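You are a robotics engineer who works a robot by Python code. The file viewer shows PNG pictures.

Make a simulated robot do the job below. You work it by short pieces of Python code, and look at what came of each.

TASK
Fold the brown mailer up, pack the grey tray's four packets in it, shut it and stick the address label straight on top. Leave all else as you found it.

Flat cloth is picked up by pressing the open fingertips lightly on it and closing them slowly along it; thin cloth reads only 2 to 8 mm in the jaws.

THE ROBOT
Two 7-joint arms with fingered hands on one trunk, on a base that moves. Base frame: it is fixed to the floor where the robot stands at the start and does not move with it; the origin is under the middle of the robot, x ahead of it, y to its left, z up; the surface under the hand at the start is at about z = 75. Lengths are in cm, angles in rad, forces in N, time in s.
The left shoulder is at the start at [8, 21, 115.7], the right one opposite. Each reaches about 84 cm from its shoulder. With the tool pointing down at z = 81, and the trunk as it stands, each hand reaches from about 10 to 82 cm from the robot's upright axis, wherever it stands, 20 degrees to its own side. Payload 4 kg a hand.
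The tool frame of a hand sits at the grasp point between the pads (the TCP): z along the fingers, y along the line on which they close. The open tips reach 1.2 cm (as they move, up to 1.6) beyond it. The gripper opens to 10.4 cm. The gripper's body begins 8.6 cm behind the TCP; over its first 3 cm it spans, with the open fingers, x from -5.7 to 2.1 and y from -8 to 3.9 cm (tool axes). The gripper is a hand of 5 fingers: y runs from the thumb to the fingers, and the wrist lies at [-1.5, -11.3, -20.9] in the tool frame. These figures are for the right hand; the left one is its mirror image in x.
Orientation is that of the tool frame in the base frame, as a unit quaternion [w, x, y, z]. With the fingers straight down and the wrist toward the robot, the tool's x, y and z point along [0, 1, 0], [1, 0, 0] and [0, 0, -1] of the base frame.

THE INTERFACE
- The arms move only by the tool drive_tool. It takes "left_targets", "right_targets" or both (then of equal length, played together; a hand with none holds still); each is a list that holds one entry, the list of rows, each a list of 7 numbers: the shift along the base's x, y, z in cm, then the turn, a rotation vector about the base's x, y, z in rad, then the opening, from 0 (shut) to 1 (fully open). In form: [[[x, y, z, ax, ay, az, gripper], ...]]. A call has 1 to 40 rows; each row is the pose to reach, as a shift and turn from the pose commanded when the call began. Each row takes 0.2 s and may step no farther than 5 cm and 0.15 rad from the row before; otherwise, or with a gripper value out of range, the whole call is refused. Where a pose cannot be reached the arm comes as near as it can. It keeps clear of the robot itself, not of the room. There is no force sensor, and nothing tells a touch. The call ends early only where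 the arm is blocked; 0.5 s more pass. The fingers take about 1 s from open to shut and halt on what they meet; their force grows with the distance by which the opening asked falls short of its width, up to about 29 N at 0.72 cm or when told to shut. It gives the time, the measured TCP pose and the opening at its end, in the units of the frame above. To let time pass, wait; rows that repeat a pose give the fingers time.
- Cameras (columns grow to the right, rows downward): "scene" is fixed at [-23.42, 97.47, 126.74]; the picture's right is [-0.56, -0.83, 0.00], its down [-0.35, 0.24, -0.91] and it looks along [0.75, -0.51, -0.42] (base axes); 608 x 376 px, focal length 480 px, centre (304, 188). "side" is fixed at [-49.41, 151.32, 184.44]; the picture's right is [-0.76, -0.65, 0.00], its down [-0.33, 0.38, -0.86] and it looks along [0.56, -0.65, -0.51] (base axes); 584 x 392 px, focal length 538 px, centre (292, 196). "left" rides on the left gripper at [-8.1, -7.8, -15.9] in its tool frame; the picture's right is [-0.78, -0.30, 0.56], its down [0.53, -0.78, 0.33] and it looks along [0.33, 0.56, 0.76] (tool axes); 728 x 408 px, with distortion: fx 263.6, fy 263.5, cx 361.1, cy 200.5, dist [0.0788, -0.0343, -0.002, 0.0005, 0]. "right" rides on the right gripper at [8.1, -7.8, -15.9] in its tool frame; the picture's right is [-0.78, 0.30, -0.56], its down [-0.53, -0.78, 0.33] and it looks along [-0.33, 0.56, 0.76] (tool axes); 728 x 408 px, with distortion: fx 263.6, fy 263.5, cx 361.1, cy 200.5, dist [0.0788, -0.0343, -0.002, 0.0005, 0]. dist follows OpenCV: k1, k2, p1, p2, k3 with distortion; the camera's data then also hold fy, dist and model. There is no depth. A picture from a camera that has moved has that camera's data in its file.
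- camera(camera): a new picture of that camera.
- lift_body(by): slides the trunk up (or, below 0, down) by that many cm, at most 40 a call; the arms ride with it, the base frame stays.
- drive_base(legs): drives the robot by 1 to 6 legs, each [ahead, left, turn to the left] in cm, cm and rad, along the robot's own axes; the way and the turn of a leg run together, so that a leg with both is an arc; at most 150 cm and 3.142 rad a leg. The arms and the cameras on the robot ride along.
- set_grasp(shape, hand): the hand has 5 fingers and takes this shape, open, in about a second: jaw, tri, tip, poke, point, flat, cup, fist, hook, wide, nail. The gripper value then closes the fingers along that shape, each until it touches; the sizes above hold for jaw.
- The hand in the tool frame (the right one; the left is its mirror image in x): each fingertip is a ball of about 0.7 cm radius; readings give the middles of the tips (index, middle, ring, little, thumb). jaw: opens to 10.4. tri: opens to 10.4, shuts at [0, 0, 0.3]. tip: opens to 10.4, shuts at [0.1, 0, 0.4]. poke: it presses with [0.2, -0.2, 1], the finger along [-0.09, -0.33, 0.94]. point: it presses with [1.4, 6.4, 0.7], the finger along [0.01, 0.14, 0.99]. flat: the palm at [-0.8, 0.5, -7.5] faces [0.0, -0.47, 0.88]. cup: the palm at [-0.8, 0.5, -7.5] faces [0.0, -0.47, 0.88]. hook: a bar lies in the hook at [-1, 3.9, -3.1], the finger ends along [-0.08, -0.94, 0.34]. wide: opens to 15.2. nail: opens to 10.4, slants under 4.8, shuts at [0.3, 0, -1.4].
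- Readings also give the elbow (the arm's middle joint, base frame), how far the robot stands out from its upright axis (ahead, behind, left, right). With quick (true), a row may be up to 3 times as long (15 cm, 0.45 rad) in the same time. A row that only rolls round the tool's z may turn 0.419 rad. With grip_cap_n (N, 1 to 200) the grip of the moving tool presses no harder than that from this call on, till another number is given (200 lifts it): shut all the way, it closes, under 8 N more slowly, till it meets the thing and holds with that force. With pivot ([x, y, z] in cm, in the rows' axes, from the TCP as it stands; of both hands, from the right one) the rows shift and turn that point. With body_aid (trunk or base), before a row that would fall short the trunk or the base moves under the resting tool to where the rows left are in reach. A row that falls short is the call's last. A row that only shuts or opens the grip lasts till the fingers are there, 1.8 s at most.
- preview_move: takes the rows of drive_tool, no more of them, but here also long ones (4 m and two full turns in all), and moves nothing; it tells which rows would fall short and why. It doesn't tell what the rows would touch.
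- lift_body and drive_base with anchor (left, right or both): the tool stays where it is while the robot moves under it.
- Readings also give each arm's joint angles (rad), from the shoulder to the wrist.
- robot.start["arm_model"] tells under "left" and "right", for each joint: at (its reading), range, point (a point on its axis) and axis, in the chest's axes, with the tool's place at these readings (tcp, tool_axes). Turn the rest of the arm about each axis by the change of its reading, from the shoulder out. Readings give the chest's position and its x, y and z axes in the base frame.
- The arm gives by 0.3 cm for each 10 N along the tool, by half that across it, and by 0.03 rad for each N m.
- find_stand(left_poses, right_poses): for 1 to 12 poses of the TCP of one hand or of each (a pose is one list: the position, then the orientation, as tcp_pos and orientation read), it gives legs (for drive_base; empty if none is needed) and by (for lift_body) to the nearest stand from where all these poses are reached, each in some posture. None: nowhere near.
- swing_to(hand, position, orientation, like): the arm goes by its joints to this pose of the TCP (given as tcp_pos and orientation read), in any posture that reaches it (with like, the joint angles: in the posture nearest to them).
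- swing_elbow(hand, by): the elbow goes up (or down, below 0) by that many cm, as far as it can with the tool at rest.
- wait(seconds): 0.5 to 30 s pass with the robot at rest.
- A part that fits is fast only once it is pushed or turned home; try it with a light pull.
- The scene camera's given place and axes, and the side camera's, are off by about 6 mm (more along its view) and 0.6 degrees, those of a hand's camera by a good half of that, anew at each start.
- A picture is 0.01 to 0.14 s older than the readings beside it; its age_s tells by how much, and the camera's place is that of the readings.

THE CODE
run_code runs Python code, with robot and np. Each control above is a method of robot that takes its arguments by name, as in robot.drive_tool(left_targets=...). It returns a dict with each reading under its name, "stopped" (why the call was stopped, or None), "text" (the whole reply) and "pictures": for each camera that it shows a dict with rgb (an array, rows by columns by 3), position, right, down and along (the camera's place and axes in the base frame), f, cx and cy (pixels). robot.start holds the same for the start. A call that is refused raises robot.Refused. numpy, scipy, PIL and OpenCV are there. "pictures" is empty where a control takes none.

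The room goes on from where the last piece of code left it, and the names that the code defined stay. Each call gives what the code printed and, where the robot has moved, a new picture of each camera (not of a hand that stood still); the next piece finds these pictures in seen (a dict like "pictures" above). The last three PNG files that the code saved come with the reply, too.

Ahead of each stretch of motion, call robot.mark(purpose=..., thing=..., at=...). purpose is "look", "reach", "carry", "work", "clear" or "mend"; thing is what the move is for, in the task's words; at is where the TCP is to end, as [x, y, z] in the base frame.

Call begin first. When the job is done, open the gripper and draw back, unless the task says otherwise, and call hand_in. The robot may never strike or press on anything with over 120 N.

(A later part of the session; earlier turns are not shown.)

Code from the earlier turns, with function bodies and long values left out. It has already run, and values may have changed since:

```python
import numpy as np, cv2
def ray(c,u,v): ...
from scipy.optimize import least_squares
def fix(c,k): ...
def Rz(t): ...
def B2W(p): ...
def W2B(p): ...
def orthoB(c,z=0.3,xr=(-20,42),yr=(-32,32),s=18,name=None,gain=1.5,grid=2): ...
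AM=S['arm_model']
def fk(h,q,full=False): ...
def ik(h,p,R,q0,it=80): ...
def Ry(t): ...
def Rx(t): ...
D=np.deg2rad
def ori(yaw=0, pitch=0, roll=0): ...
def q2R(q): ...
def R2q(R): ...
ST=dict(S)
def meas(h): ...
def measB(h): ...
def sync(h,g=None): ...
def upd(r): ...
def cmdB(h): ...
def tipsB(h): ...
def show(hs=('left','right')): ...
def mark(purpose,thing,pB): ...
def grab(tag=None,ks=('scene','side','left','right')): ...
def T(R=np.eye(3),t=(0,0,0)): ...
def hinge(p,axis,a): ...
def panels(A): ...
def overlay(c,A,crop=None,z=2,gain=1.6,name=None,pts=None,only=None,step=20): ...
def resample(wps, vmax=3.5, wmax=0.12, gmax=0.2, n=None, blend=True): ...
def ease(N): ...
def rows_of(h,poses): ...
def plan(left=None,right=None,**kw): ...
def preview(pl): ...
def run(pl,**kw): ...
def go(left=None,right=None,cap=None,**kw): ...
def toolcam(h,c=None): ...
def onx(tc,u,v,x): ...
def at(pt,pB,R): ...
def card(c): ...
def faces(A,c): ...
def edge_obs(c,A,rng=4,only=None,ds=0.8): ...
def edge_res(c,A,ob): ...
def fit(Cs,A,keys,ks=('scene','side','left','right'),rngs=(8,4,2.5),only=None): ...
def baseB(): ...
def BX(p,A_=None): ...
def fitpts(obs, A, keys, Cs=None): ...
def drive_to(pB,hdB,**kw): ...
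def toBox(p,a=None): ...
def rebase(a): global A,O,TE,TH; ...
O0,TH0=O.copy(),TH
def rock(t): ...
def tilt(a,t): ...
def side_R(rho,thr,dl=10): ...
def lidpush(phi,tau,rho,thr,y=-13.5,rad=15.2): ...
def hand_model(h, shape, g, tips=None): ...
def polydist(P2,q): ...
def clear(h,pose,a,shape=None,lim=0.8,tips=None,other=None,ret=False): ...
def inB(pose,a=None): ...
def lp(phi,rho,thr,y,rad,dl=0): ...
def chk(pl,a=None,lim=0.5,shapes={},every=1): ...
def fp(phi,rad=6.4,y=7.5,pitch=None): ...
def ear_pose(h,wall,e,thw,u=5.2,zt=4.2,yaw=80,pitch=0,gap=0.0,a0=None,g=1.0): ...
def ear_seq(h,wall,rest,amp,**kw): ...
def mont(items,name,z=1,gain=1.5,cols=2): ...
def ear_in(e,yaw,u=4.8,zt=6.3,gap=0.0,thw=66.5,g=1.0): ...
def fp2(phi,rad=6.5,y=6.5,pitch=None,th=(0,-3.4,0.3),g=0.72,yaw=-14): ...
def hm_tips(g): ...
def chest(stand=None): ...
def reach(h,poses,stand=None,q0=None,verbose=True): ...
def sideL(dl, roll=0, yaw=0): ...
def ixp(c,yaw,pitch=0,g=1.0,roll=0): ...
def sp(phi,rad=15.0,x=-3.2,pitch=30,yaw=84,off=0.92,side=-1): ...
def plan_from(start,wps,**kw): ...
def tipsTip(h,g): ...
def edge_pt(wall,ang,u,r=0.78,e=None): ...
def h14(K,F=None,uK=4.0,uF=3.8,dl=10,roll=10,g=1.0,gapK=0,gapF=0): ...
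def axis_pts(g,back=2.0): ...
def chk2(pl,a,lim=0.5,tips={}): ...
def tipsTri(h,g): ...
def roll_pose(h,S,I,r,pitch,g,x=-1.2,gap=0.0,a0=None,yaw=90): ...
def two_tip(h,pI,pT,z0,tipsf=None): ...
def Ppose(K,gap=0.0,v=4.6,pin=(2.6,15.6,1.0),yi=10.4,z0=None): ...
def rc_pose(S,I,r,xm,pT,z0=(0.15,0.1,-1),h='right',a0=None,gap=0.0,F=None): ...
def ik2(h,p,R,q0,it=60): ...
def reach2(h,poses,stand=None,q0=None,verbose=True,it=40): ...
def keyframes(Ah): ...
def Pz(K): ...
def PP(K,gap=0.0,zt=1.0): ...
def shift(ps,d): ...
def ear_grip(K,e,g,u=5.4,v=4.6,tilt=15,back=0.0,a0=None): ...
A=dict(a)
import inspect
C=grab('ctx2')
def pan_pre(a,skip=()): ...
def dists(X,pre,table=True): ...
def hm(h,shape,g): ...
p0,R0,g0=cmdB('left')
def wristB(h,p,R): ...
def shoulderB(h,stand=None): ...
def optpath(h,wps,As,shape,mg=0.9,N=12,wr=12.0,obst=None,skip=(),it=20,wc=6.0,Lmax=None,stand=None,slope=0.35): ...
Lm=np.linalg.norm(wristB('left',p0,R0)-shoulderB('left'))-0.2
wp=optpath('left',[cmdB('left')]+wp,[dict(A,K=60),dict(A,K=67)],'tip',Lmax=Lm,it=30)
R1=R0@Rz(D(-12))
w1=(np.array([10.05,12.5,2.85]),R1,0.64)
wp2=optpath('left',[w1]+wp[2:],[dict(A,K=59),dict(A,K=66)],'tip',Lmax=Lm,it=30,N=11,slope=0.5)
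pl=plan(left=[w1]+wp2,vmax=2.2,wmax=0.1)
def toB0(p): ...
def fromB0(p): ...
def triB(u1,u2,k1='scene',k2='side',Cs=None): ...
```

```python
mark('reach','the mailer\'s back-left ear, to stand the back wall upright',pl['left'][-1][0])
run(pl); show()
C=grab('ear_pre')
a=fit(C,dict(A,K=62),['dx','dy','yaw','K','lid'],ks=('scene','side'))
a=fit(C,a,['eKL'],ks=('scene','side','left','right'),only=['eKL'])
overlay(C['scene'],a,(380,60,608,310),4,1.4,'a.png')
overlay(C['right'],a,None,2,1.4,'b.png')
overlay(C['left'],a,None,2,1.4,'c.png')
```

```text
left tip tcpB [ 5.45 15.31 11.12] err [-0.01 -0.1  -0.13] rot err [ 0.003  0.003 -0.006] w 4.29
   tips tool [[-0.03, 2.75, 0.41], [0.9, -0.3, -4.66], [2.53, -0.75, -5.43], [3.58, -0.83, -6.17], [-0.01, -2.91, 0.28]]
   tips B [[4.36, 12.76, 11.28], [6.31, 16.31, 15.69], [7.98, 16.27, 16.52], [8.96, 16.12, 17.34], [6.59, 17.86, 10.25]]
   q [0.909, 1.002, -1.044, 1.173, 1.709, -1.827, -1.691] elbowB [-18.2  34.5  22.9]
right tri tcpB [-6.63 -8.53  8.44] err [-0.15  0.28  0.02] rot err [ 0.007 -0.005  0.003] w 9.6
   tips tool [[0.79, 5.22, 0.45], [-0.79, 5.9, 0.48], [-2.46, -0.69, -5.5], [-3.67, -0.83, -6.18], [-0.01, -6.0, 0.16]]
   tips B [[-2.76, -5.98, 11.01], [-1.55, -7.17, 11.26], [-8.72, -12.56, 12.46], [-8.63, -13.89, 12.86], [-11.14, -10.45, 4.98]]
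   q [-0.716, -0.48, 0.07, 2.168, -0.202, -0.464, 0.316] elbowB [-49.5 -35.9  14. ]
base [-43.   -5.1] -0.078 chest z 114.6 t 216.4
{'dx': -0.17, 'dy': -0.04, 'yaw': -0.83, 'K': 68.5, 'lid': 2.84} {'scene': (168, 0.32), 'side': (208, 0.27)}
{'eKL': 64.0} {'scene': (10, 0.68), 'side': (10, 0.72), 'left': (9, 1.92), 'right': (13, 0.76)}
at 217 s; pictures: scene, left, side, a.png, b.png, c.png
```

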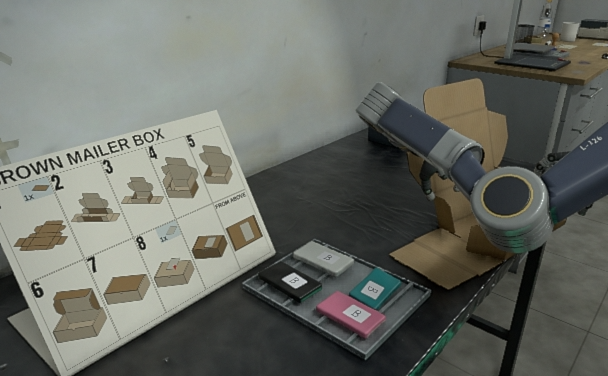

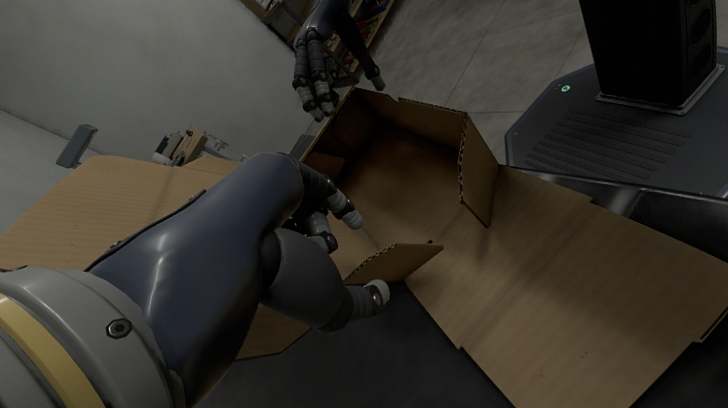

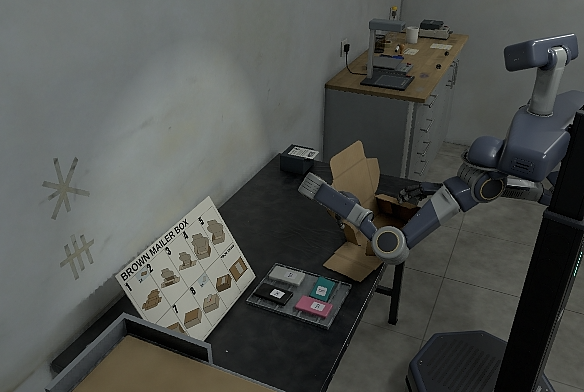

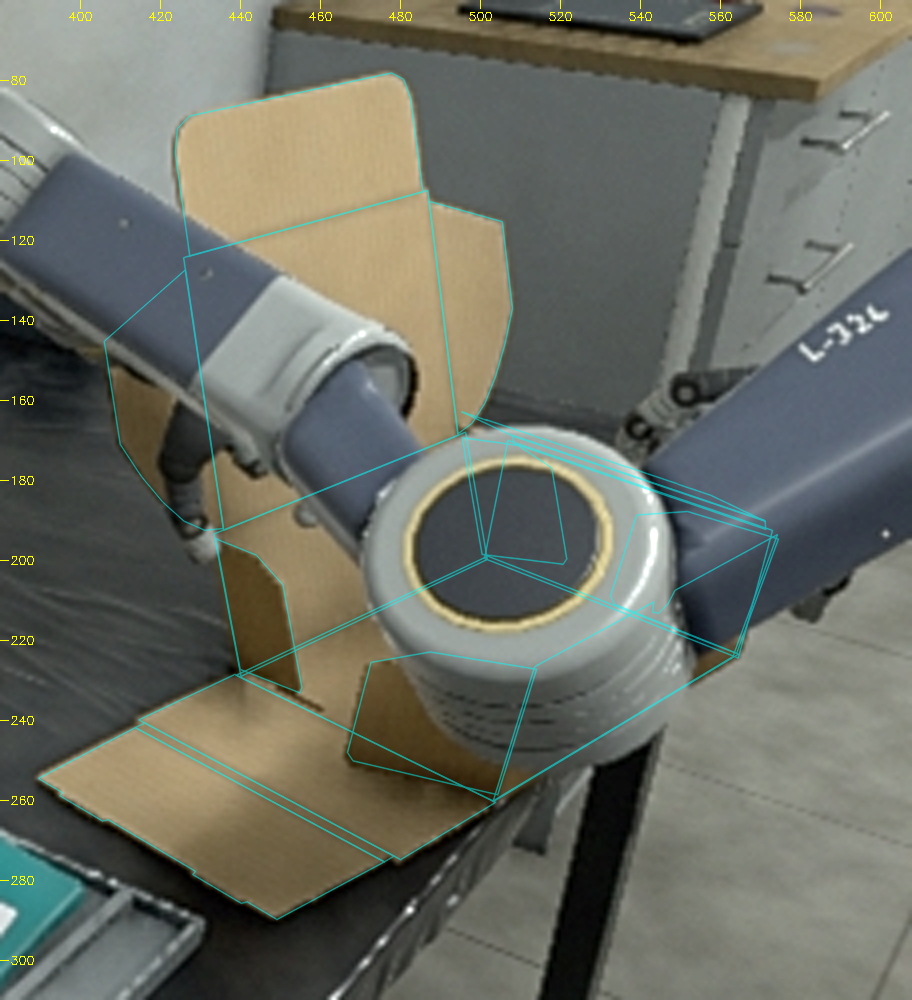

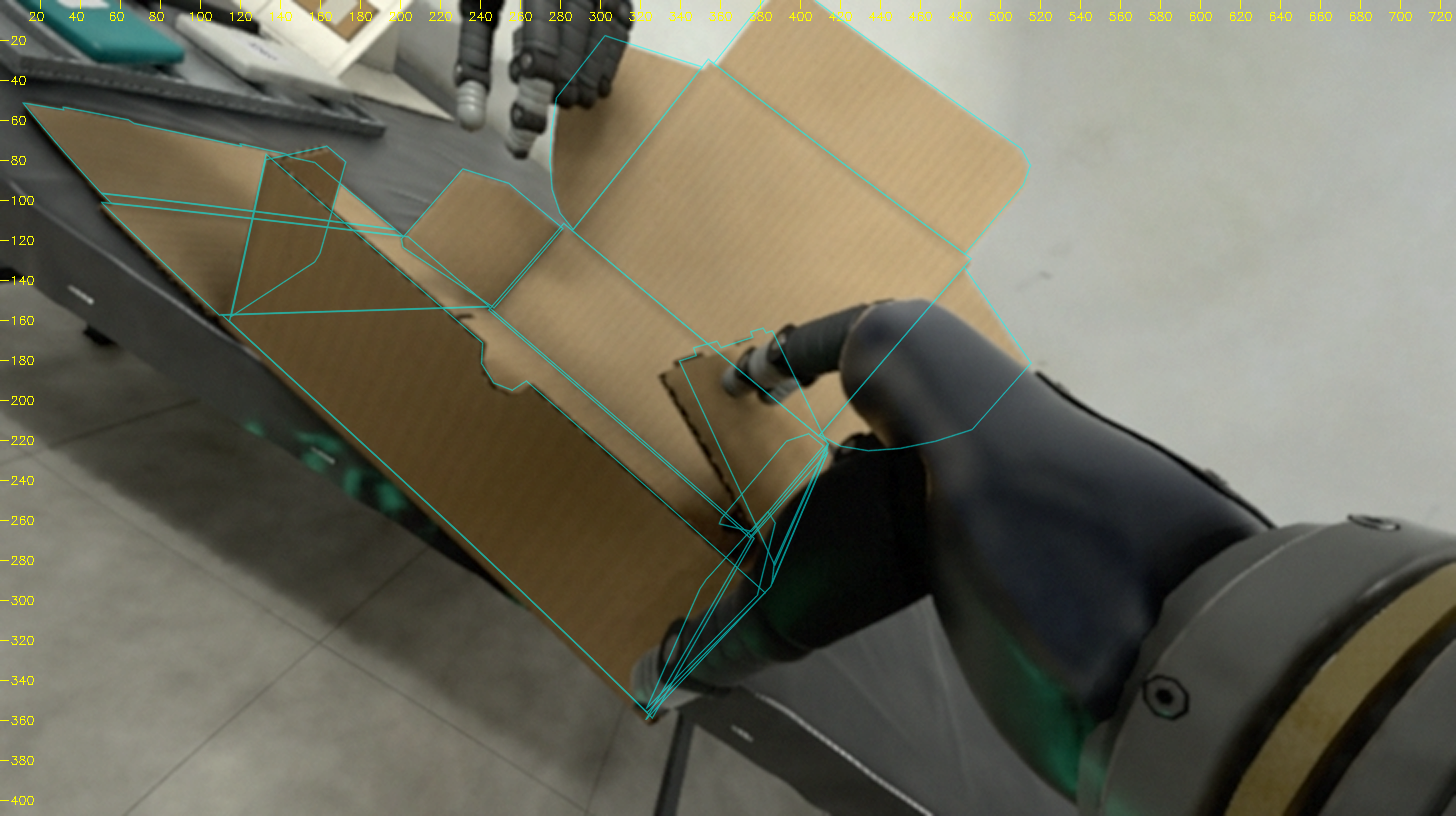

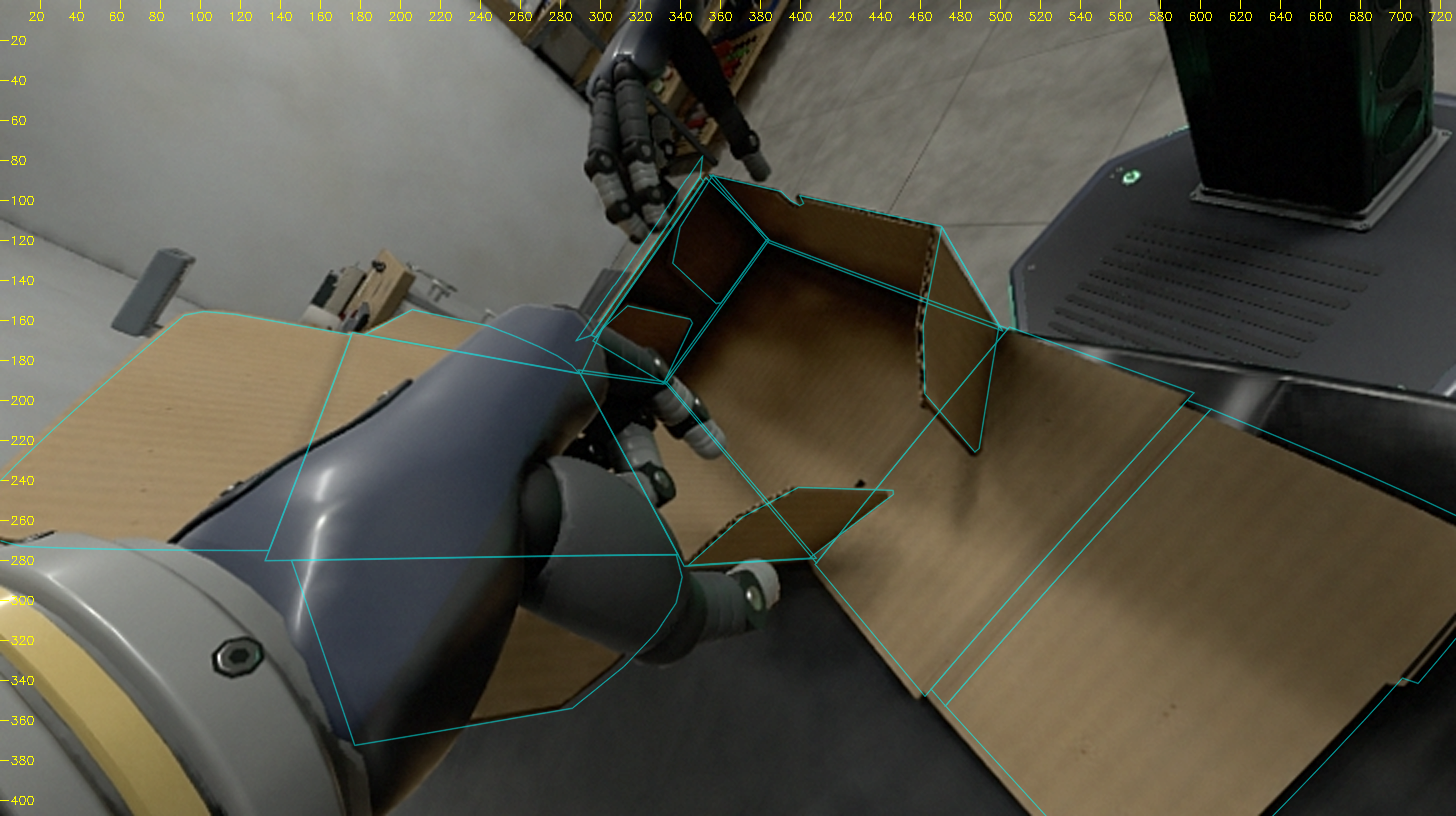

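```python
a=fit(C,a,['dx','dy','yaw','K','lid','eKL','eFL','F'],ks=('scene','side','left'))
rebase(a); A.update({k:float(a[k]) for k in['K','lid','eKL','eFL','F']}); A['IR']=70
K0,e0=A['K'],A['eKL']
g1,_=ear_grip(K0,e0,0.33,tilt=30,back=2.6); g2,_=ear_grip(K0,e0,0.2,tilt=30,back=0)
pl=plan(left=[g1,g2],vmax=1.6)
pl['left']+=[(g2[0],g2[1],0.0)]
chk2(pl,A,0.6,{'left':tipsTip})
sw=[ear_grip(K_,e_,0.0,tilt=30) for K_,e_ in zip(np.linspace(K0,87,5)[1:],np.linspace(e0,84,5)[1:])]
for ps,a_ in sw: print(np.round(ps[0],2),clear('left',ps,a_,lim=1.5,tips=tipsTip('left',0),other=(cmdB('right'),'tri')))
_=reach2('left',[g2]+[s[0] for s in sw])
```

```text
{'dx': 0.04, 'dy': -0.19, 'yaw': -0.7, 'K': 68.23, 'lid': 4.2, 'eKL': 170.61, 'eFL': 166.15, 'F': 85.06} {'scene': (161, 0.42), 'side': (216, 0.41), 'left': (145, 0.44)}
8  L[7.4, 10.1, 9.2] ltP-lid:0.2 ltM-lid:0.2 palm-lid:0.4
9  L[7.6, 9.5, 8.9] ltP-lid:-0.2 ltM-lid:-0.2 palm-lid:-0.1 ixT-eKL:0.2 rgP-lid:0.2 rgM-lid:0.2
10  L[7.9, 8.8, 8.7] palm-lid:-0.6 ltP-lid:-0.5 ltM-lid:-0.5 ixT-eKL:-0.3 rgP-lid:-0.2 rgM-lid:-0.2 ixM-lid:0.1
11  L[8.1, 8.2, 8.4] palm-lid:-1.1 ltP-lid:-0.8 ltM-lid:-0.8 rgP-lid:-0.6 rgM-lid:-0.6 ixP-lid:-0.6 ixM-lid:-0.6
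12  L[8.4, 7.5, 8.2] palm-lid:-1.4 ltP-lid:-1.0 rgP-lid:-1.0 rgM-lid:-0.8 ltM-lid:-0.8 mdP-lid:-0.7 mdM-lid:-0.7
13  L[8.6, 6.9, 7.9] palm-lid:-1.2 mdP-lid:-1.0 rgM-lid:-0.8 ltM-lid:-0.8 ixP-lid:-0.8 mdM-lid:-0.8 rgP-lid:-0.7
14  L[8.9, 6.2, 7.7] palm-lid:-1.2 ixP-lid:-1.0 ltM-lid:-0.8 rgM-lid:-0.7 mdM-lid:-0.7 mdP-lid:-0.5 ltP-lid:-0.4
15  L[9.1, 5.7, 7.4] palm-lid:-1.4 rgM-lid:-0.8 ltM-lid:-0.8 mdM-lid:-0.8 ixP-lid:-0.3 ltP-lid:-0.1 rgP-lid:0.0
16  L[9.1, 5.5, 6.8] palm-lid:-1.4 ltM-lid:-0.8 rgM-lid:-0.7 mdM-lid:-0.5 ltP-lid:0.0 ixP-lid:0.2 rgP-lid:0.2
17  L[8.9, 6.0, 5.7] palm-lid:-1.4 ltM-lid:-0.7 rgM-lid:-0.6 mdM-lid:-0.4 ltP-lid:0.1 ixT-K:0.1 mdM-K:0.2
18  L[8.7, 6.4, 5.1] palm-lid:-1.4 ltM-lid:-0.7 rgM-lid:-0.6 mdM-lid:-0.5 mdM-K:-0.3 ixT-K:-0.0 ltP-lid:0.1
19  L[8.7, 6.4, 5.1] palm-lid:-1.4 ltM-lid:-0.7 ixT-K:-0.7 rgM-lid:-0.6 ixM-K:-0.5 mdM-lid:-0.5 mdM-K:-0.3
[6.39 7.1  5.73] palm-lid:-0.8 ltP-lid:-0.5 ltM-lid:-0.3 rgP-lid:-0.3 rgM-lid:-0.3 ixT-eKL:-0.2 thT-eKL:-0.1
[4.41 8.51 5.94] thT-eKL:-0.2 ixT-eKL:-0.1 thM-eKL:0.1 thP-eKL:0.3 ixM-eKL:0.5 ltP-lid:1.3 ltM-lid:1.3
[ 3.02 10.39  5.77] thT-eKL:-0.2 ixT-eKL:-0.1 thM-eKL:0.1 thP-eKL:0.3 ixM-eKL:0.5 mdM-eKL:1.4
[ 2.4  12.49  5.38] thT-eKL:-0.2 ixT-eKL:-0.1 thM-eKL:0.1 thP-eKL:0.3 ixM-eKL:0.5 mdM-eKL:1.4
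l [8.7 6.4 5.1] err 0.00 q [ 0.42  1.22 -1.62  1.43  0.77 -1.59  0.71] margin 0.42@6 elbow [-8. 27. 30.]
l [6.4 7.1 5.7] err 0.00 q [ 0.7   1.19 -1.7   1.75  0.69 -1.35  0.48] margin 0.65@6 elbow [-13.  33.  29.]
l [4.4 8.5 5.9] err 0.00 q [ 1.04  1.03 -1.71  1.92  0.69 -1.12 -0.04] margin 0.65@4 elbow [-21.  37.  24.]
l [ 3.  10.4  5.8] err 0.00 q [ 1.31  1.03 -1.77  1.92  1.06 -0.88 -0.74] margin 0.56@1 elbow [-27.  40.  24.]
l [ 2.4 12.5  5.4] err 0.00 q [ 1.42  0.98 -1.7   1.79  1.51 -1.   -1.53] margin 0.44@1 elbow [-31.  40.  23.]
at 217 s; pictures: none, as the robot has not moved
```

```python
def fit(Cs,A,keys,ks=('scene','side','left','right'),rngs=(8,4,2.5),only=None,reg=0.12):
    A=dict(A); x00=np.array([A.get(k,0.) for k in keys],float)
    for rng in rngs:
        ob={k:edge_obs(Cs[k],A,rng*(1 if k in('left','right') else 0.6),only) for k in ks}
        x0=np.array([A.get(k,0.) for k in keys],float)
        lim=np.array([3 if k in('dx','dy','dz') else 10 for k in keys])
        def f(x):
            B=dict(A); B.update(zip(keys,x)); return np.r_[np.concatenate([edge_res(Cs[k],B,ob[k]) for k in ks]),reg*(x-x0)]
        s=least_squares(f,x0,loss='cauchy',f_scale=0.7,bounds=(x0-lim,x0+lim)); A.update(zip(keys,[float(v) for v in np.round(s.x,2)]))
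    print({k:float(A[k]) for k in keys},{k:(len(ob[k]),round(float(np.median(np.abs(edge_res(Cs[k],A,ob[k])))),2) if ob[k] else None) for k in ks})
    return A
A.update(eKL=64,eFL=58)
a=fit(C,A,['dx','dy','yaw','K','lid','eKL','eFL','F'],ks=('scene','side','left'),rngs=(4,2.5))
overlay(C['left'],a,(280,70,540,330),4,1.8,'c.png')
```

```text
{'dx': 0.05, 'dy': -0.03, 'yaw': 0.14, 'K': 69.71, 'lid': 2.21, 'eKL': 84.0, 'eFL': 62.64, 'F': 84.8} {'scene': (155, 0.51), 'side': (217, 0.41), 'left': (129, 0.55)}
at 217 s; pictures: c.png
```

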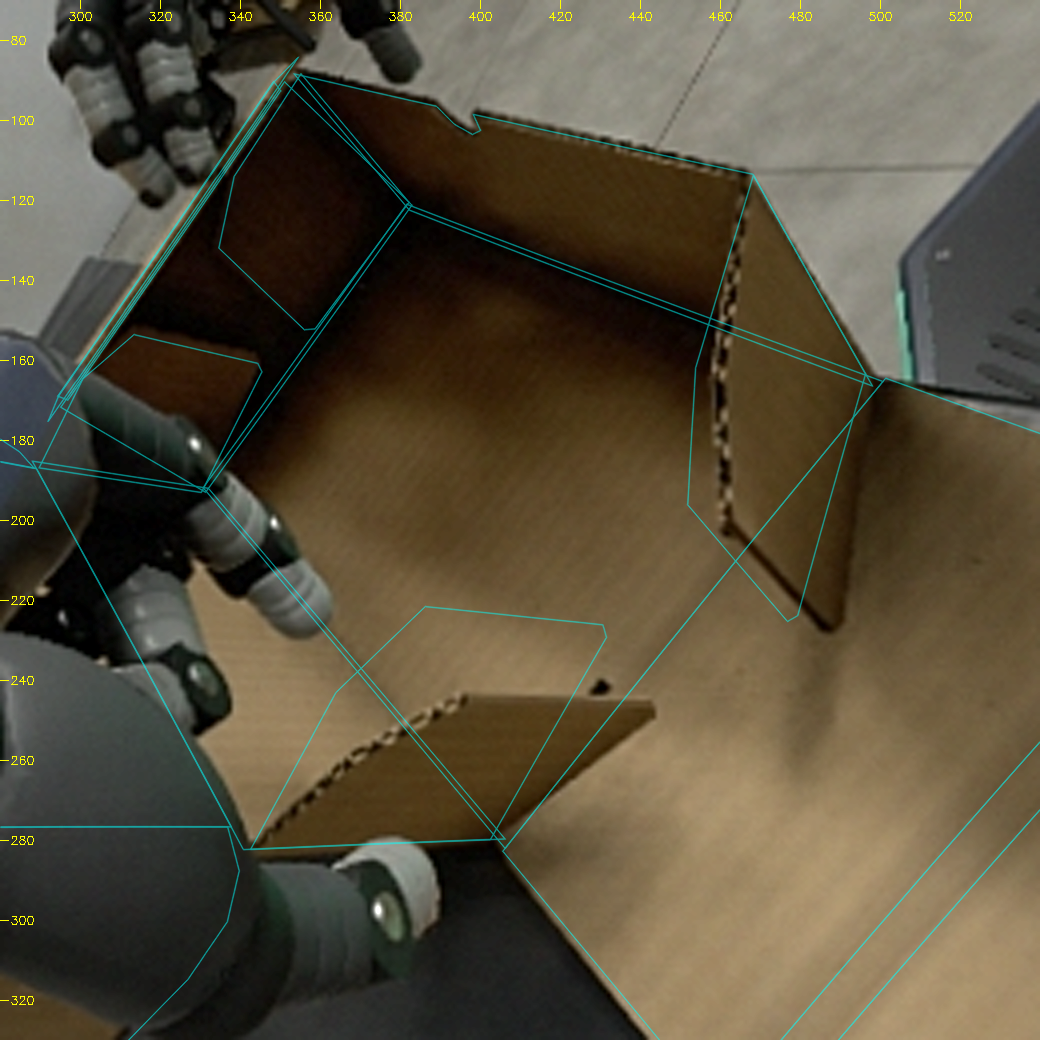

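```python
a=fitpts([('left',443,245,'eKL',(8.4,19.05)),('left',395,243.5,'eKL',(13.8,19.05)),('left',369,256.5,'eKL',(15.05,16.6)),('left',461,202,'eFL',(-13.7,19.05)),('left',487,227,'eFL',(-8.2,18.9))],dict(A,K=68.5),['eKL','eFL'])
A.update(K=68.5,lid=3.0,eKL=float(a['eKL']),eFL=float(a['eFL']))
K0,e0=A['K'],A['eKL']
g1,_=ear_grip(K0,e0,0.33,tilt=30,back=2.6); g2,_=ear_grip(K0,e0,0.2,tilt=30,back=0)
pl=plan(left=[g1,g2],vmax=1.6)
pl['left']+=[(g2[0],g2[1],0.0)]
chk2(pl,A,0.6,{'left':tipsTip})
sw=[ear_grip(K_,e_,0.0,tilt=30) for K_,e_ in zip(np.linspace(K0,87,5)[1:],np.linspace(e0,84,5)[1:])]
for ps,a_ in sw: print(np.round(ps[0],2),clear('left',ps,a_,lim=1.5,tips=tipsTip('left',0),other=(cmdB('right'),'tri')))
_=reach2('left',[g2]+[s[0] for s in sw]); print(len(pl['left']))
```

```text
{'eKL': 65.39, 'eFL': 56.85} [0.3, -0.8, 1.2, -0.9, -0.0, 1.5, 0.1, -5.4, -0.3, -1.3]
5  L[4.8, 14.2, 6.6] ixT-eKL:-0.2 thT-eKL:-0.1 thM-eKL:0.1 thP-eKL:0.4 ixM-eKL:0.5
[ 4.1  13.81  6.41] thT-eKL:-0.2 ixT-eKL:-0.1 thM-eKL:0.1 thP-eKL:0.3 ixM-eKL:0.5 mdM-eKL:1.4
[ 3.47 13.38  6.13] thT-eKL:-0.2 ixT-eKL:-0.2 thM-eKL:0.1 thP-eKL:0.3 ixM-eKL:0.5 mdM-eKL:1.4
[ 2.9  12.94  5.78] thT-eKL:-0.2 ixT-eKL:-0.1 thM-eKL:0.1 thP-eKL:0.3 ixM-eKL:0.5 mdM-eKL:1.4
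[ 2.4  12.49  5.38] thT-eKL:-0.2 ixT-eKL:-0.1 thM-eKL:0.1 thP-eKL:0.3 ixM-eKL:0.5 mdM-eKL:1.4
l [ 4.8 14.2  6.6] err 0.00 q [ 1.02  1.09 -1.43  1.24  1.89 -1.51 -1.8 ] margin 0.50@6 elbow [-20.  38.  26.]
l [ 4.1 13.8  6.4] err 0.00 q [ 1.12  1.04 -1.45  1.4   1.79 -1.41 -1.73] margin 0.60@6 elbow [-23.  38.  24.]
l [ 3.5 13.4  6.1] err 0.00 q [ 1.22  0.98 -1.48  1.55  1.67 -1.32 -1.66] margin 0.64@1 elbow [-26.  38.  23.]
l [ 2.9 12.9  5.8] err 0.00 q [ 1.33  0.9  -1.51  1.68  1.53 -1.24 -1.59] margin 0.54@1 elbow [-29.  38.  21.]
l [ 2.4 12.5  5.4] err 0.00 q [ 1.44  0.83 -1.6   1.79  1.41 -1.14 -1.55] margin 0.43@1 elbow [-31.  37.  19.]
6
at 217 s; pictures: none, as the robot has not moved
```

```python
mark('reach','the mailer\'s back-left ear',g2[0])
run(pl,grip_cap_n=22); show(('left',))
tp=np.array(ST['left_fingertips']); print('gap',tp[0,1]-tp[4,1])
sw=[ear_grip(K_,e_,0.0,tilt=30) for K_,e_ in zip(np.linspace(K0,86,5)[1:],np.linspace(e0,84,5)[1:])]
if np.linalg.norm(tp[0]-tp[4])<2.2:
    mark('work','the mailer\'s back wall, swung upright by its ear',sw[-1][0][0])
    go(left=[s[0] for s in sw],wmax=0.06); show()
C=grab('ear_up')
a=fit(C,dict(A,K=85,eKL=84),['dx','dy','yaw','K','lid'],ks=('scene','side'))
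overlay(C['side'],a,(300,120,480,300),5,1.4,'a.png')
overlay(C['right'],a,None,2,1.4,'b.png')
overlay(C['left'],a,None,2,1.8,'c.png')
```

```text
left tip tcpB [ 4.89 14.08  6.56] err [ 0.11 -0.15 -0.06] rot err [-0.001  0.     0.   ] w 0.01
   tips tool [[-0.18, 0.42, 0.42], [0.84, -0.37, -4.95], [2.45, -0.72, -5.7], [3.58, -0.86, -6.46], [-0.05, -0.75, 0.4]]
   tips B [[4.61, 13.68, 6.18], [5.28, 15.15, 11.46], [6.81, 15.05, 12.42], [7.82, 14.93, 13.34], [5.18, 14.7, 6.05]]
   q [0.951, 0.883, -1.091, 1.248, 1.588, -1.721, -1.77] elbowB [-20.7  33.5  19.8]
base [-42.9  -5.4] -0.066 chest z 114.6 t 219.2
gap 1.17
left tip tcpB [ 2.53 12.41  5.39] err [ 0.04 -0.07 -0.08] rot err [ 0.001 -0.002  0.001] w 0.01
   tips tool [[-0.18, 0.42, 0.42], [0.77, -0.24, -5.82], [2.5, -0.42, -6.63], [3.78, -0.59, -6.99], [-0.09, -0.57, 0.24]]
   tips B [[2.51, 11.99, 4.94], [0.7, 12.88, 10.95], [1.91, 12.94, 12.44], [2.91, 13.02, 13.33], [2.62, 12.97, 5.13]]
   q [1.358, 0.527, -1.283, 1.785, 1.175, -1.45, -1.62] elbowB [-31.4  29.2  13.6]
right tri tcpB [-6.53 -8.54  8.39] err [-0.11  0.16 -0.03] rot err [ 0.004 -0.     0.001] w 9.61
   tips tool [[0.8, 4.83, 0.54], [-0.79, 5.9, 0.48], [-2.46, -0.69, -5.5], [-3.67, -0.83, -6.18], [-0.01, -6.0, 0.16]]
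   tips B [[-2.93, -6.04, 10.65], [-1.44, -7.12, 11.18], [-8.56, -12.58, 12.43], [-8.45, -13.91, 12.84], [-11.04, -10.52, 4.96]]
   q [-0.717, -0.476, 0.072, 2.164, -0.199, -0.473, 0.312] elbowB [-48.9 -36.5  14. ]
base [-42.9  -5.4] -0.066 chest z 114.67 t 221.4
{'dx': -0.29, 'dy': 0.17, 'yaw': -0.07, 'K': 85.59, 'lid': 3.08} {'scene': (206, 0.34), 'side': (269, 0.26)}
at 222 s; pictures: scene, left, side, a.png, b.png, c.png
```

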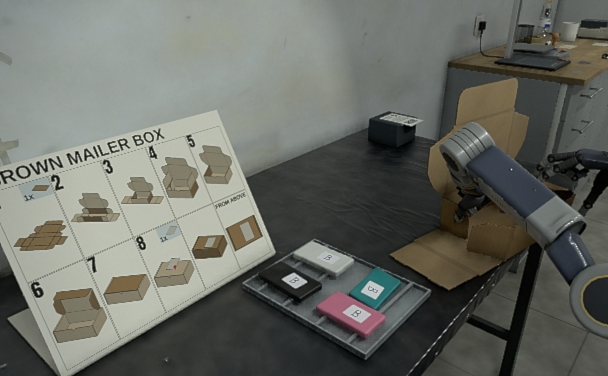

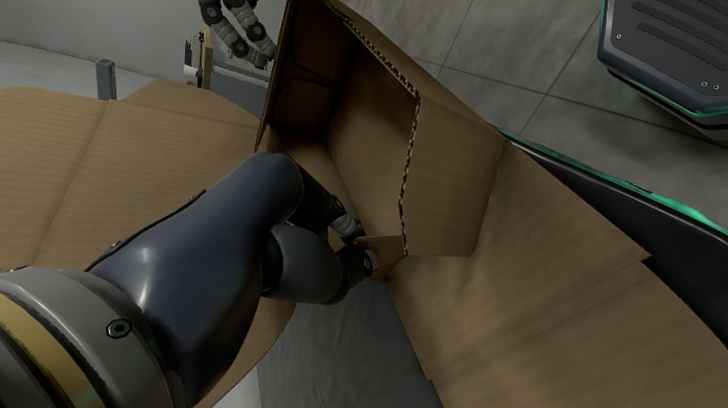

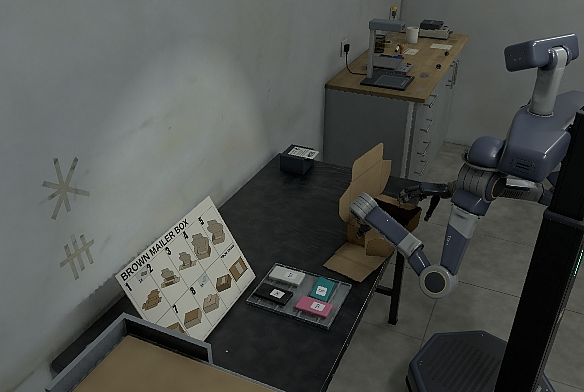

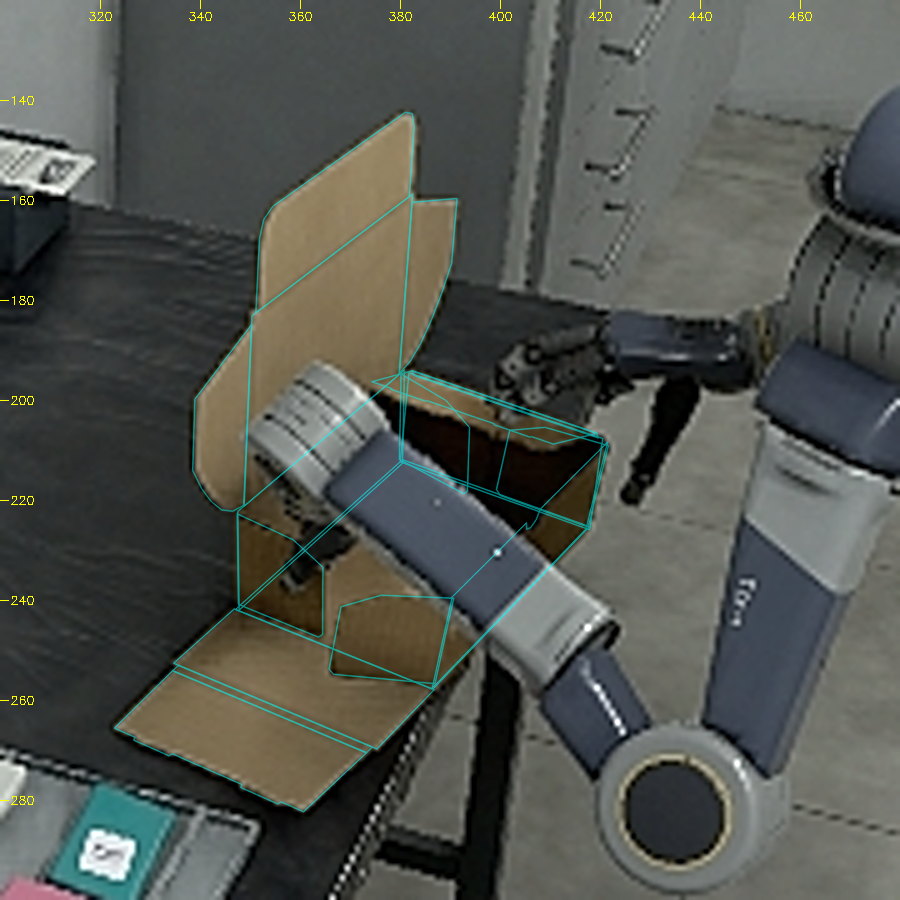

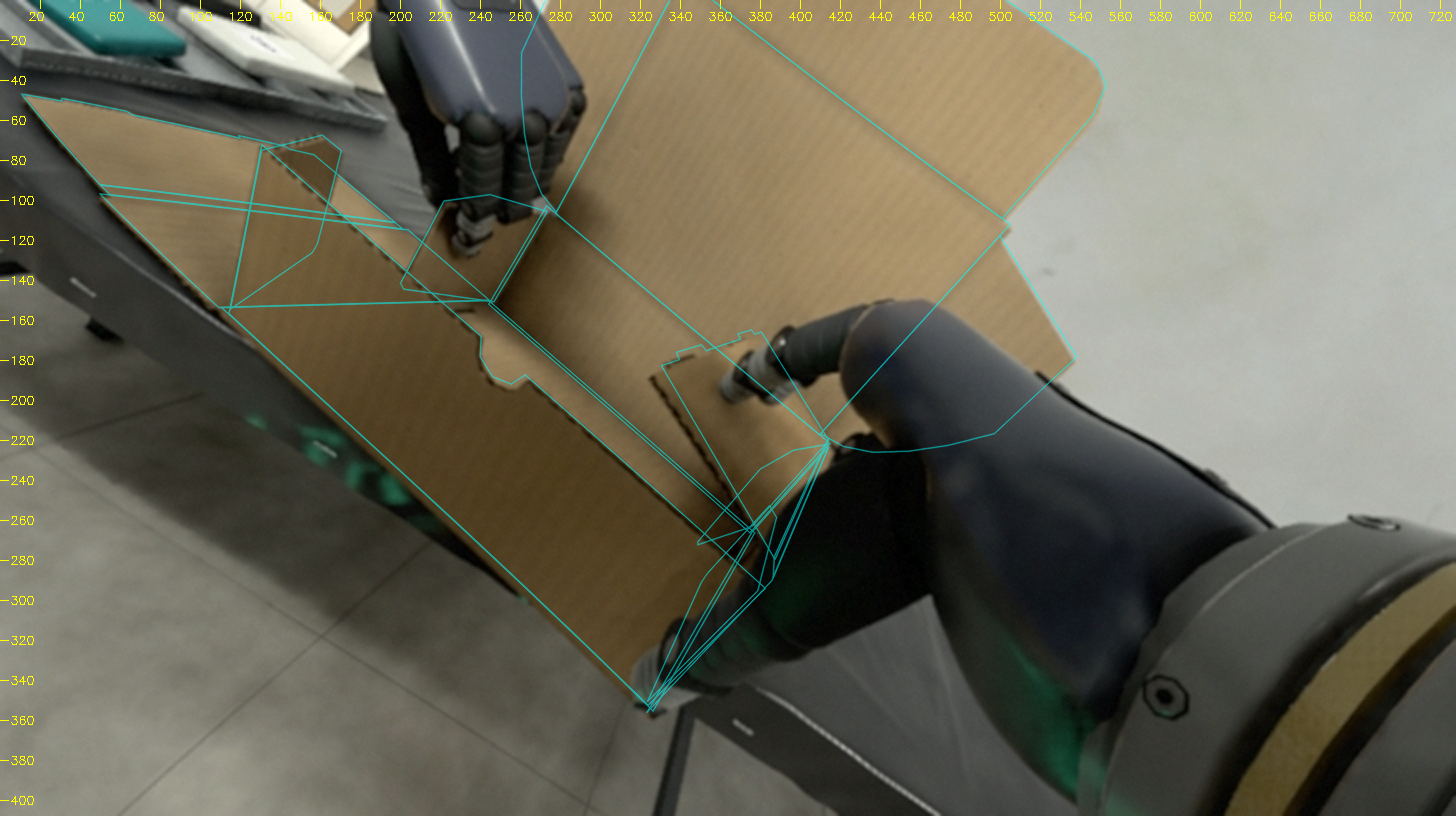

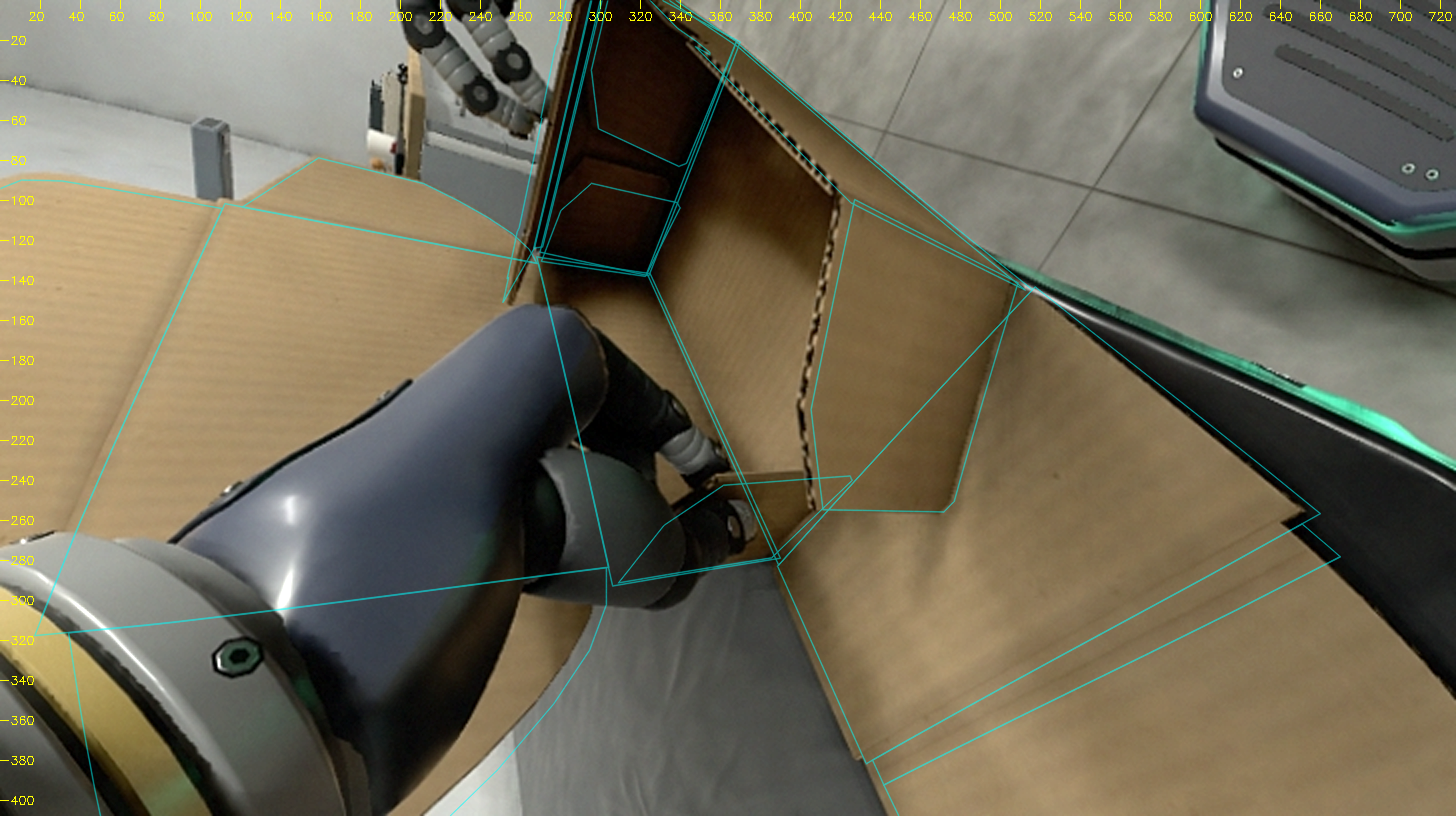

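```python
a=fit(C,dict(a,IR=74),['dx','dy','yaw','K','lid','F','IR'],ks=('scene','side'))
A.update({k:float(a[k]) for k in['dx','dy','yaw','K','lid','F','IR']}); A.update(eKL=84,eKR=97,eFR=97,SR=90.3)
print(clear('right',measB('right')+(1.0,),A,lim=1.0,tips=ST['right_fingertips']))
KFs=[(80,5.7,-2.1,(-10.1,-12.7,5.2)),(85,5.7,-2.0,(-8.0,-14.1,5.0)),(92,5.6,-1.7,(-5.3,-13.9,4.7)),(102,5.5,-1.2,(-2.8,-13.5,4.3)),(120,5.3,-0.7,(-1.1,-13.1,3.8)),(140,4.9,-0.3,(-0.35,-13.0,3.7)),(160,4.4,-0.1,(-0.1,-13.0,3.9)),(177,4.0,0,(0,-13.0,4.1))]
KF=[]
for I,r_,xm,pT in KFs:
    ps,a_=rc_pose(90,I,r_,xm,pT,z0=(0.0,0.1,-1),a0=dict(A,eKR=92 if I>130 else 97,eFR=92 if I>130 else 97)); KF.append((ps,a_))
    print(I,np.round(ps[0],1),'y',np.round(ps[1][:,1],2),'g %.2f'%ps[2],clear('right',ps,a_,lim=0.9,tips=tipsTri('right',ps[2]),other=(cmdB('left'),'nail')))
_=reach2('right',[k[0] for k in KF])
```

```text
{'dx': -0.3, 'dy': 0.11, 'yaw': -0.11, 'K': 85.08, 'lid': 3.7, 'F': 85.89, 'IR': 103.07} {'scene': (202, 0.32), 'side': (269, 0.27)}

80 [-6.5 -9.4  8.1] y [0.69 0.56 0.45] g 0.99 ixT-IR:-0.0 mdT-IR:0.1
85 [ -5.4 -10.    7.7] y [0.54 0.72 0.44] g 0.95 mdT-IR:-0.0 ixT-IR:-0.0
92 [ -3.9 -10.    7.2] y [0.37 0.81 0.46] g 0.81 mdT-IR:-0.0 ixT-IR:0.1
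102 [-2.4 -9.8  6.6] y [0.19 0.87 0.45] g 0.70 mdT-IR:-0.0 ixT-IR:0.1 thT-SR:0.5 thM-SR:0.7
120 [-1.3 -9.8  5.5] y [0.06 0.93 0.37] g 0.56 mdT-IR:-0.0 ixT-IR:0.0 thT-SR:0.1 thM-SR:0.4 rgM-IR:0.4 thP-SR:0.5 rgM-rR:0.6
140 [ -0.7 -10.3   4.8] y [0.01 0.97 0.24] g 0.40 mdT-IR:-0.0 ixT-IR:-0.0 thT-SR:0.0 rgM-rR:0.1 rgM-IR:0.2 thM-SR:0.2 thP-SR:0.4
160 [ -0.4 -11.    4.5] y [0.  1.  0.1] g 0.24 ixT-IR:-0.0 mdT-IR:-0.0 thT-SR:0.0 rgM-IR:0.1 rgM-rR:0.1 thM-SR:0.2 thP-SR:0.3
177 [ -0.3 -11.6   4.5] y [ 0.    1.   -0.01] g 0.12 rgM-IR:-0.1 ixT-IR:-0.0 mdT-IR:-0.0 thT-SR:-0.0 rgM-rR:0.1 thM-SR:0.2 thP-SR:0.3
r [-6.5 -9.4  8.1] err 0.00 q [-0.85 -0.36  0.46  2.14  0.64 -0.78 -0.44] margin 0.42@4 elbow [-46. -35.  12.]
r [ -5.4 -10.    7.7] err 0.00 q [-0.82 -0.17  0.67  2.02  0.95 -1.14 -0.85] margin 0.55@4 elbow [-42. -31.  10.]
r [ -3.9 -10.    7.2] err 0.00 q [-0.67  0.04  0.68  1.84  1.03 -1.44 -1.12] margin 0.57@6 elbow [-38. -26.  10.]
r [-2.4 -9.8  6.6] err 0.00 q [-0.21  0.2   0.25  1.65  1.06 -1.62 -1.26] margin 0.39@6 elbow [-33. -26.  10.]
r [-1.3 -9.8  5.5] err 0.00 q [ 0.28  0.34 -0.41  1.52  1.16 -1.59 -1.27] margin 0.42@6 elbow [-29. -31.  11.]
r [ -0.7 -10.3   4.8] err 0.00 q [ 0.63  0.59 -1.06  1.5   1.33 -1.4  -1.14] margin 0.61@6 elbow [-26. -39.  14.]
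r [ -0.4 -11.    4.5] err 0.00 q [ 0.67  0.83 -1.35  1.51  1.42 -1.25 -0.99] margin 0.76@6 elbow [-22. -43.  19.]
r [ -0.3 -11.6   4.5] err 0.00 q [ 0.63  0.95 -1.44  1.52  1.42 -1.22 -0.88] margin 0.79@6 elbow [-19. -44.  22.]
at 222 s; pictures: none, as the robot has not moved
```

```python
A['IR']=74
Lp,_=ear_grip(87.5,86,0.0,tilt=30,a0=dict(A,dx=0,dy=0,yaw=0))
pl=plan(left=[Lp],right=[k[0] for k in KF[:4]],vmax=1.5,wmax=0.11)
N=len(pl['right']); print(N)
chk2({'right':pl['right']},[dict(A,IR=I) for I in np.linspace(76,102,N)],0.5,{'right':tipsTri})
pv=robot.preview_move(**{h+'_targets':[rows_of(h,ps)] for h,ps in pl.items()}); print(pv['text'][:200])
if 'every row is in reach' in pv['text']:
    mark('work','the mailer\'s right side wall, rolled in over the ears',pl['right'][-1][0])
    run(pl,grip_cap_n=22); show()
    C=grab('roll4')
    a=fit(C,dict(A,K=87,IR=104),['dx','dy','yaw','K','lid','F'],ks=('scene','side'))
    overlay(C['side'],a,(300,120,480,300),5,1.4,'a.png')
    overlay(C['right'],a,None,2,1.6,'b.png')
    overlay(C['left'],a,(200,0,500,300),3,2.5,'c.png')
```

```text
10
0  R[-6.4, -8.8, 8.4] ixT-IR:0.4
1  R[-6.5, -9.1, 8.2] ixT-IR:0.4
2  R[-6.4, -9.3, 8.1] ixT-IR:0.3 mdT-IR:0.4
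3  R[-6.1, -9.6, 7.9] mdT-IR:0.4 ixT-IR:0.4
4  R[-5.6, -9.9, 7.8] mdT-IR:0.4 ixT-IR:0.5
5  R[-5.0, -10.0, 7.6] mdT-IR:0.4 ixT-IR:0.5
6  R[-4.3, -10.0, 7.3] mdT-IR:0.3 ixT-IR:0.4
7  R[-3.5, -9.9, 7.1] mdT-IR:0.2 ixT-IR:0.3
8  R[-2.8, -9.8, 6.7] mdT-IR:-0.0 ixT-IR:0.1
9  R[-2.4, -9.8, 6.6] mdT-IR:0.0 ixT-IR:0.1
right hand would fall short: row 9, 10 (row 9: joint 1 at its end (1 is at the shoulder); short by 0.9 cm and 0.105 rad; another posture of the arm reaches the last pose; with body_aid the robot looks
at 223 s; pictures: scene, side
```

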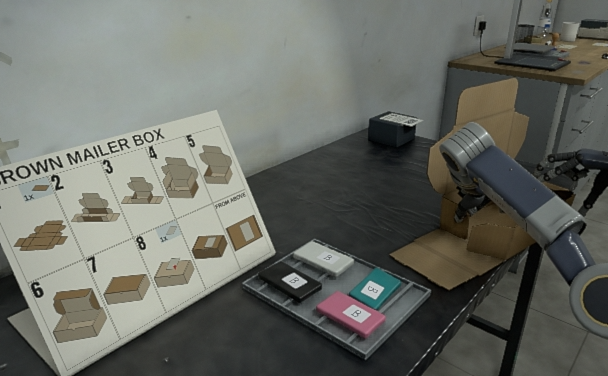

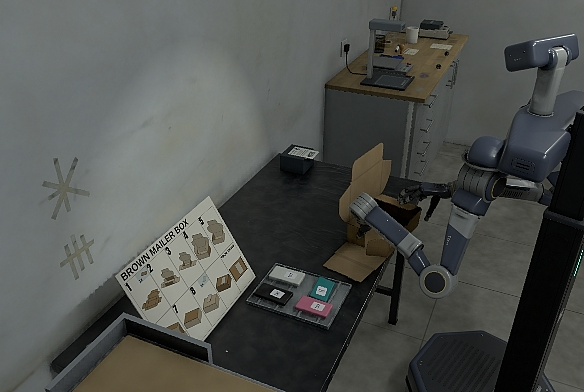

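```python
print(pv['text'])
print(AM['right']['range'])
def pvw(pl,n=400):
    pv=robot.preview_move(**{h+'_targets':[rows_of(h,ps[:40])] for h,ps in pl.items()}); print(pv['text'][:n]); return 'every row is in reach' in pv['text']
pl2=plan(right=[k[0] for k in KF],vmax=1.5,wmax=0.11); pvw(pl2)
pl2=plan(right=[k[0] for k in KF[:4]],vmax=1.0,wmax=0.07); pvw(pl2)
```

```text
right hand would fall short: row 9, 10 (row 9: joint 1 at its end (1 is at the shoulder); short by 0.9 cm and 0.105 rad; another posture of the arm reaches the last pose; with body_aid the robot looks for a place from which the rows are in reach)
left fingertips at the last pose, as now bent (base frame): [[30.8, 21.6, 79.7], [28.8, 22.4, 85.7], [29.9, 22.5, 87.2], [30.8, 22.7, 88.1], [30.8, 22.7, 80.0]]
right fingertips at the last pose, as now bent (base frame): [[27.5, 4.4, 83.1], [29.2, 5.1, 83.7], [29.9, -3.6, 86.0], [30.9, -4.2, 86.5], [27.0, -5.4, 78.5]]
[[-1.8675, 1.8675], [-1.15192, 2.16421], [-2.56563, 2.56563], [0.03491, 2.56563], [-2.86234, 2.86234], [-2.00713, 2.00713], [-3.00197, 3.00197]]
every row is in reach
right fingertips at the last pose, as now bent (base frame): [[28.6, 2.9, 78.7], [30.2, 4.1, 78.9], [32.4, -2.3, 84.9], [33.5, -2.3, 85.6], [30.3, -7.8, 79.2]]
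right hand would fall short: row 13, 14, 15 (row 13: joint 1 at its end (1 is at the shoulder); short by 0.5 cm and 0.052 rad; another posture of the arm reaches the last pose; with body_aid the robot looks for a place from which the rows are in reach)
right fingertips at the last pose, as now bent (base frame): [[27.5, 4.4, 83.1], [29.2, 5.1, 83.7], [29.9, -3.6, 86.0], [30.9, -4.2, 86.5], [27.0,
at 223 s; pictures: scene, side
```

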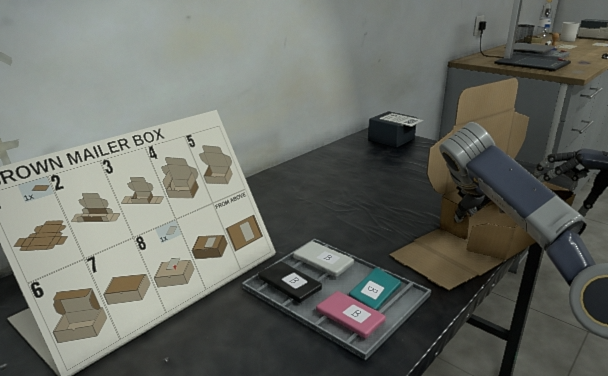

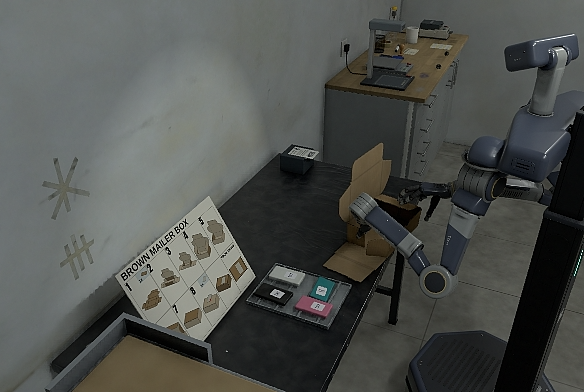

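```python
for k in(5,6,7):
    pl2=plan(left=[Lp],right=[q[0] for q in KF[:k]],vmax=1.5,wmax=0.11); print(k,len(pl2['right'])); pvw(pl2,230)
```

```text
5 12
right hand would fall short: row 9, 10, 11, 12 (row 9: joint 1 at its end (1 is at the shoulder); short by 0.6 cm and 0.07 rad; another posture of the arm reaches the last pose; with body_aid the robot looks for a place from which
6 13
right hand would fall short: row 9, 10, 11, 12, 13 (row 9: joint 1 at its end (1 is at the shoulder); short by 0.9 cm and 0.105 rad; another posture of the arm reaches the last pose; with body_aid the robot looks for a place from 
7 14
every row is in reach
left fingertips at the last pose, as now bent (base frame): [[30.8, 21.6, 79.7], [28.8, 22.4, 85.7], [29.9, 22.5, 87.2], [30.8, 22.7, 88.1], [30.8, 22.7, 80.0]]
right fingertips at the last pose, as now bent
at 223 s; pictures: scene, side
```

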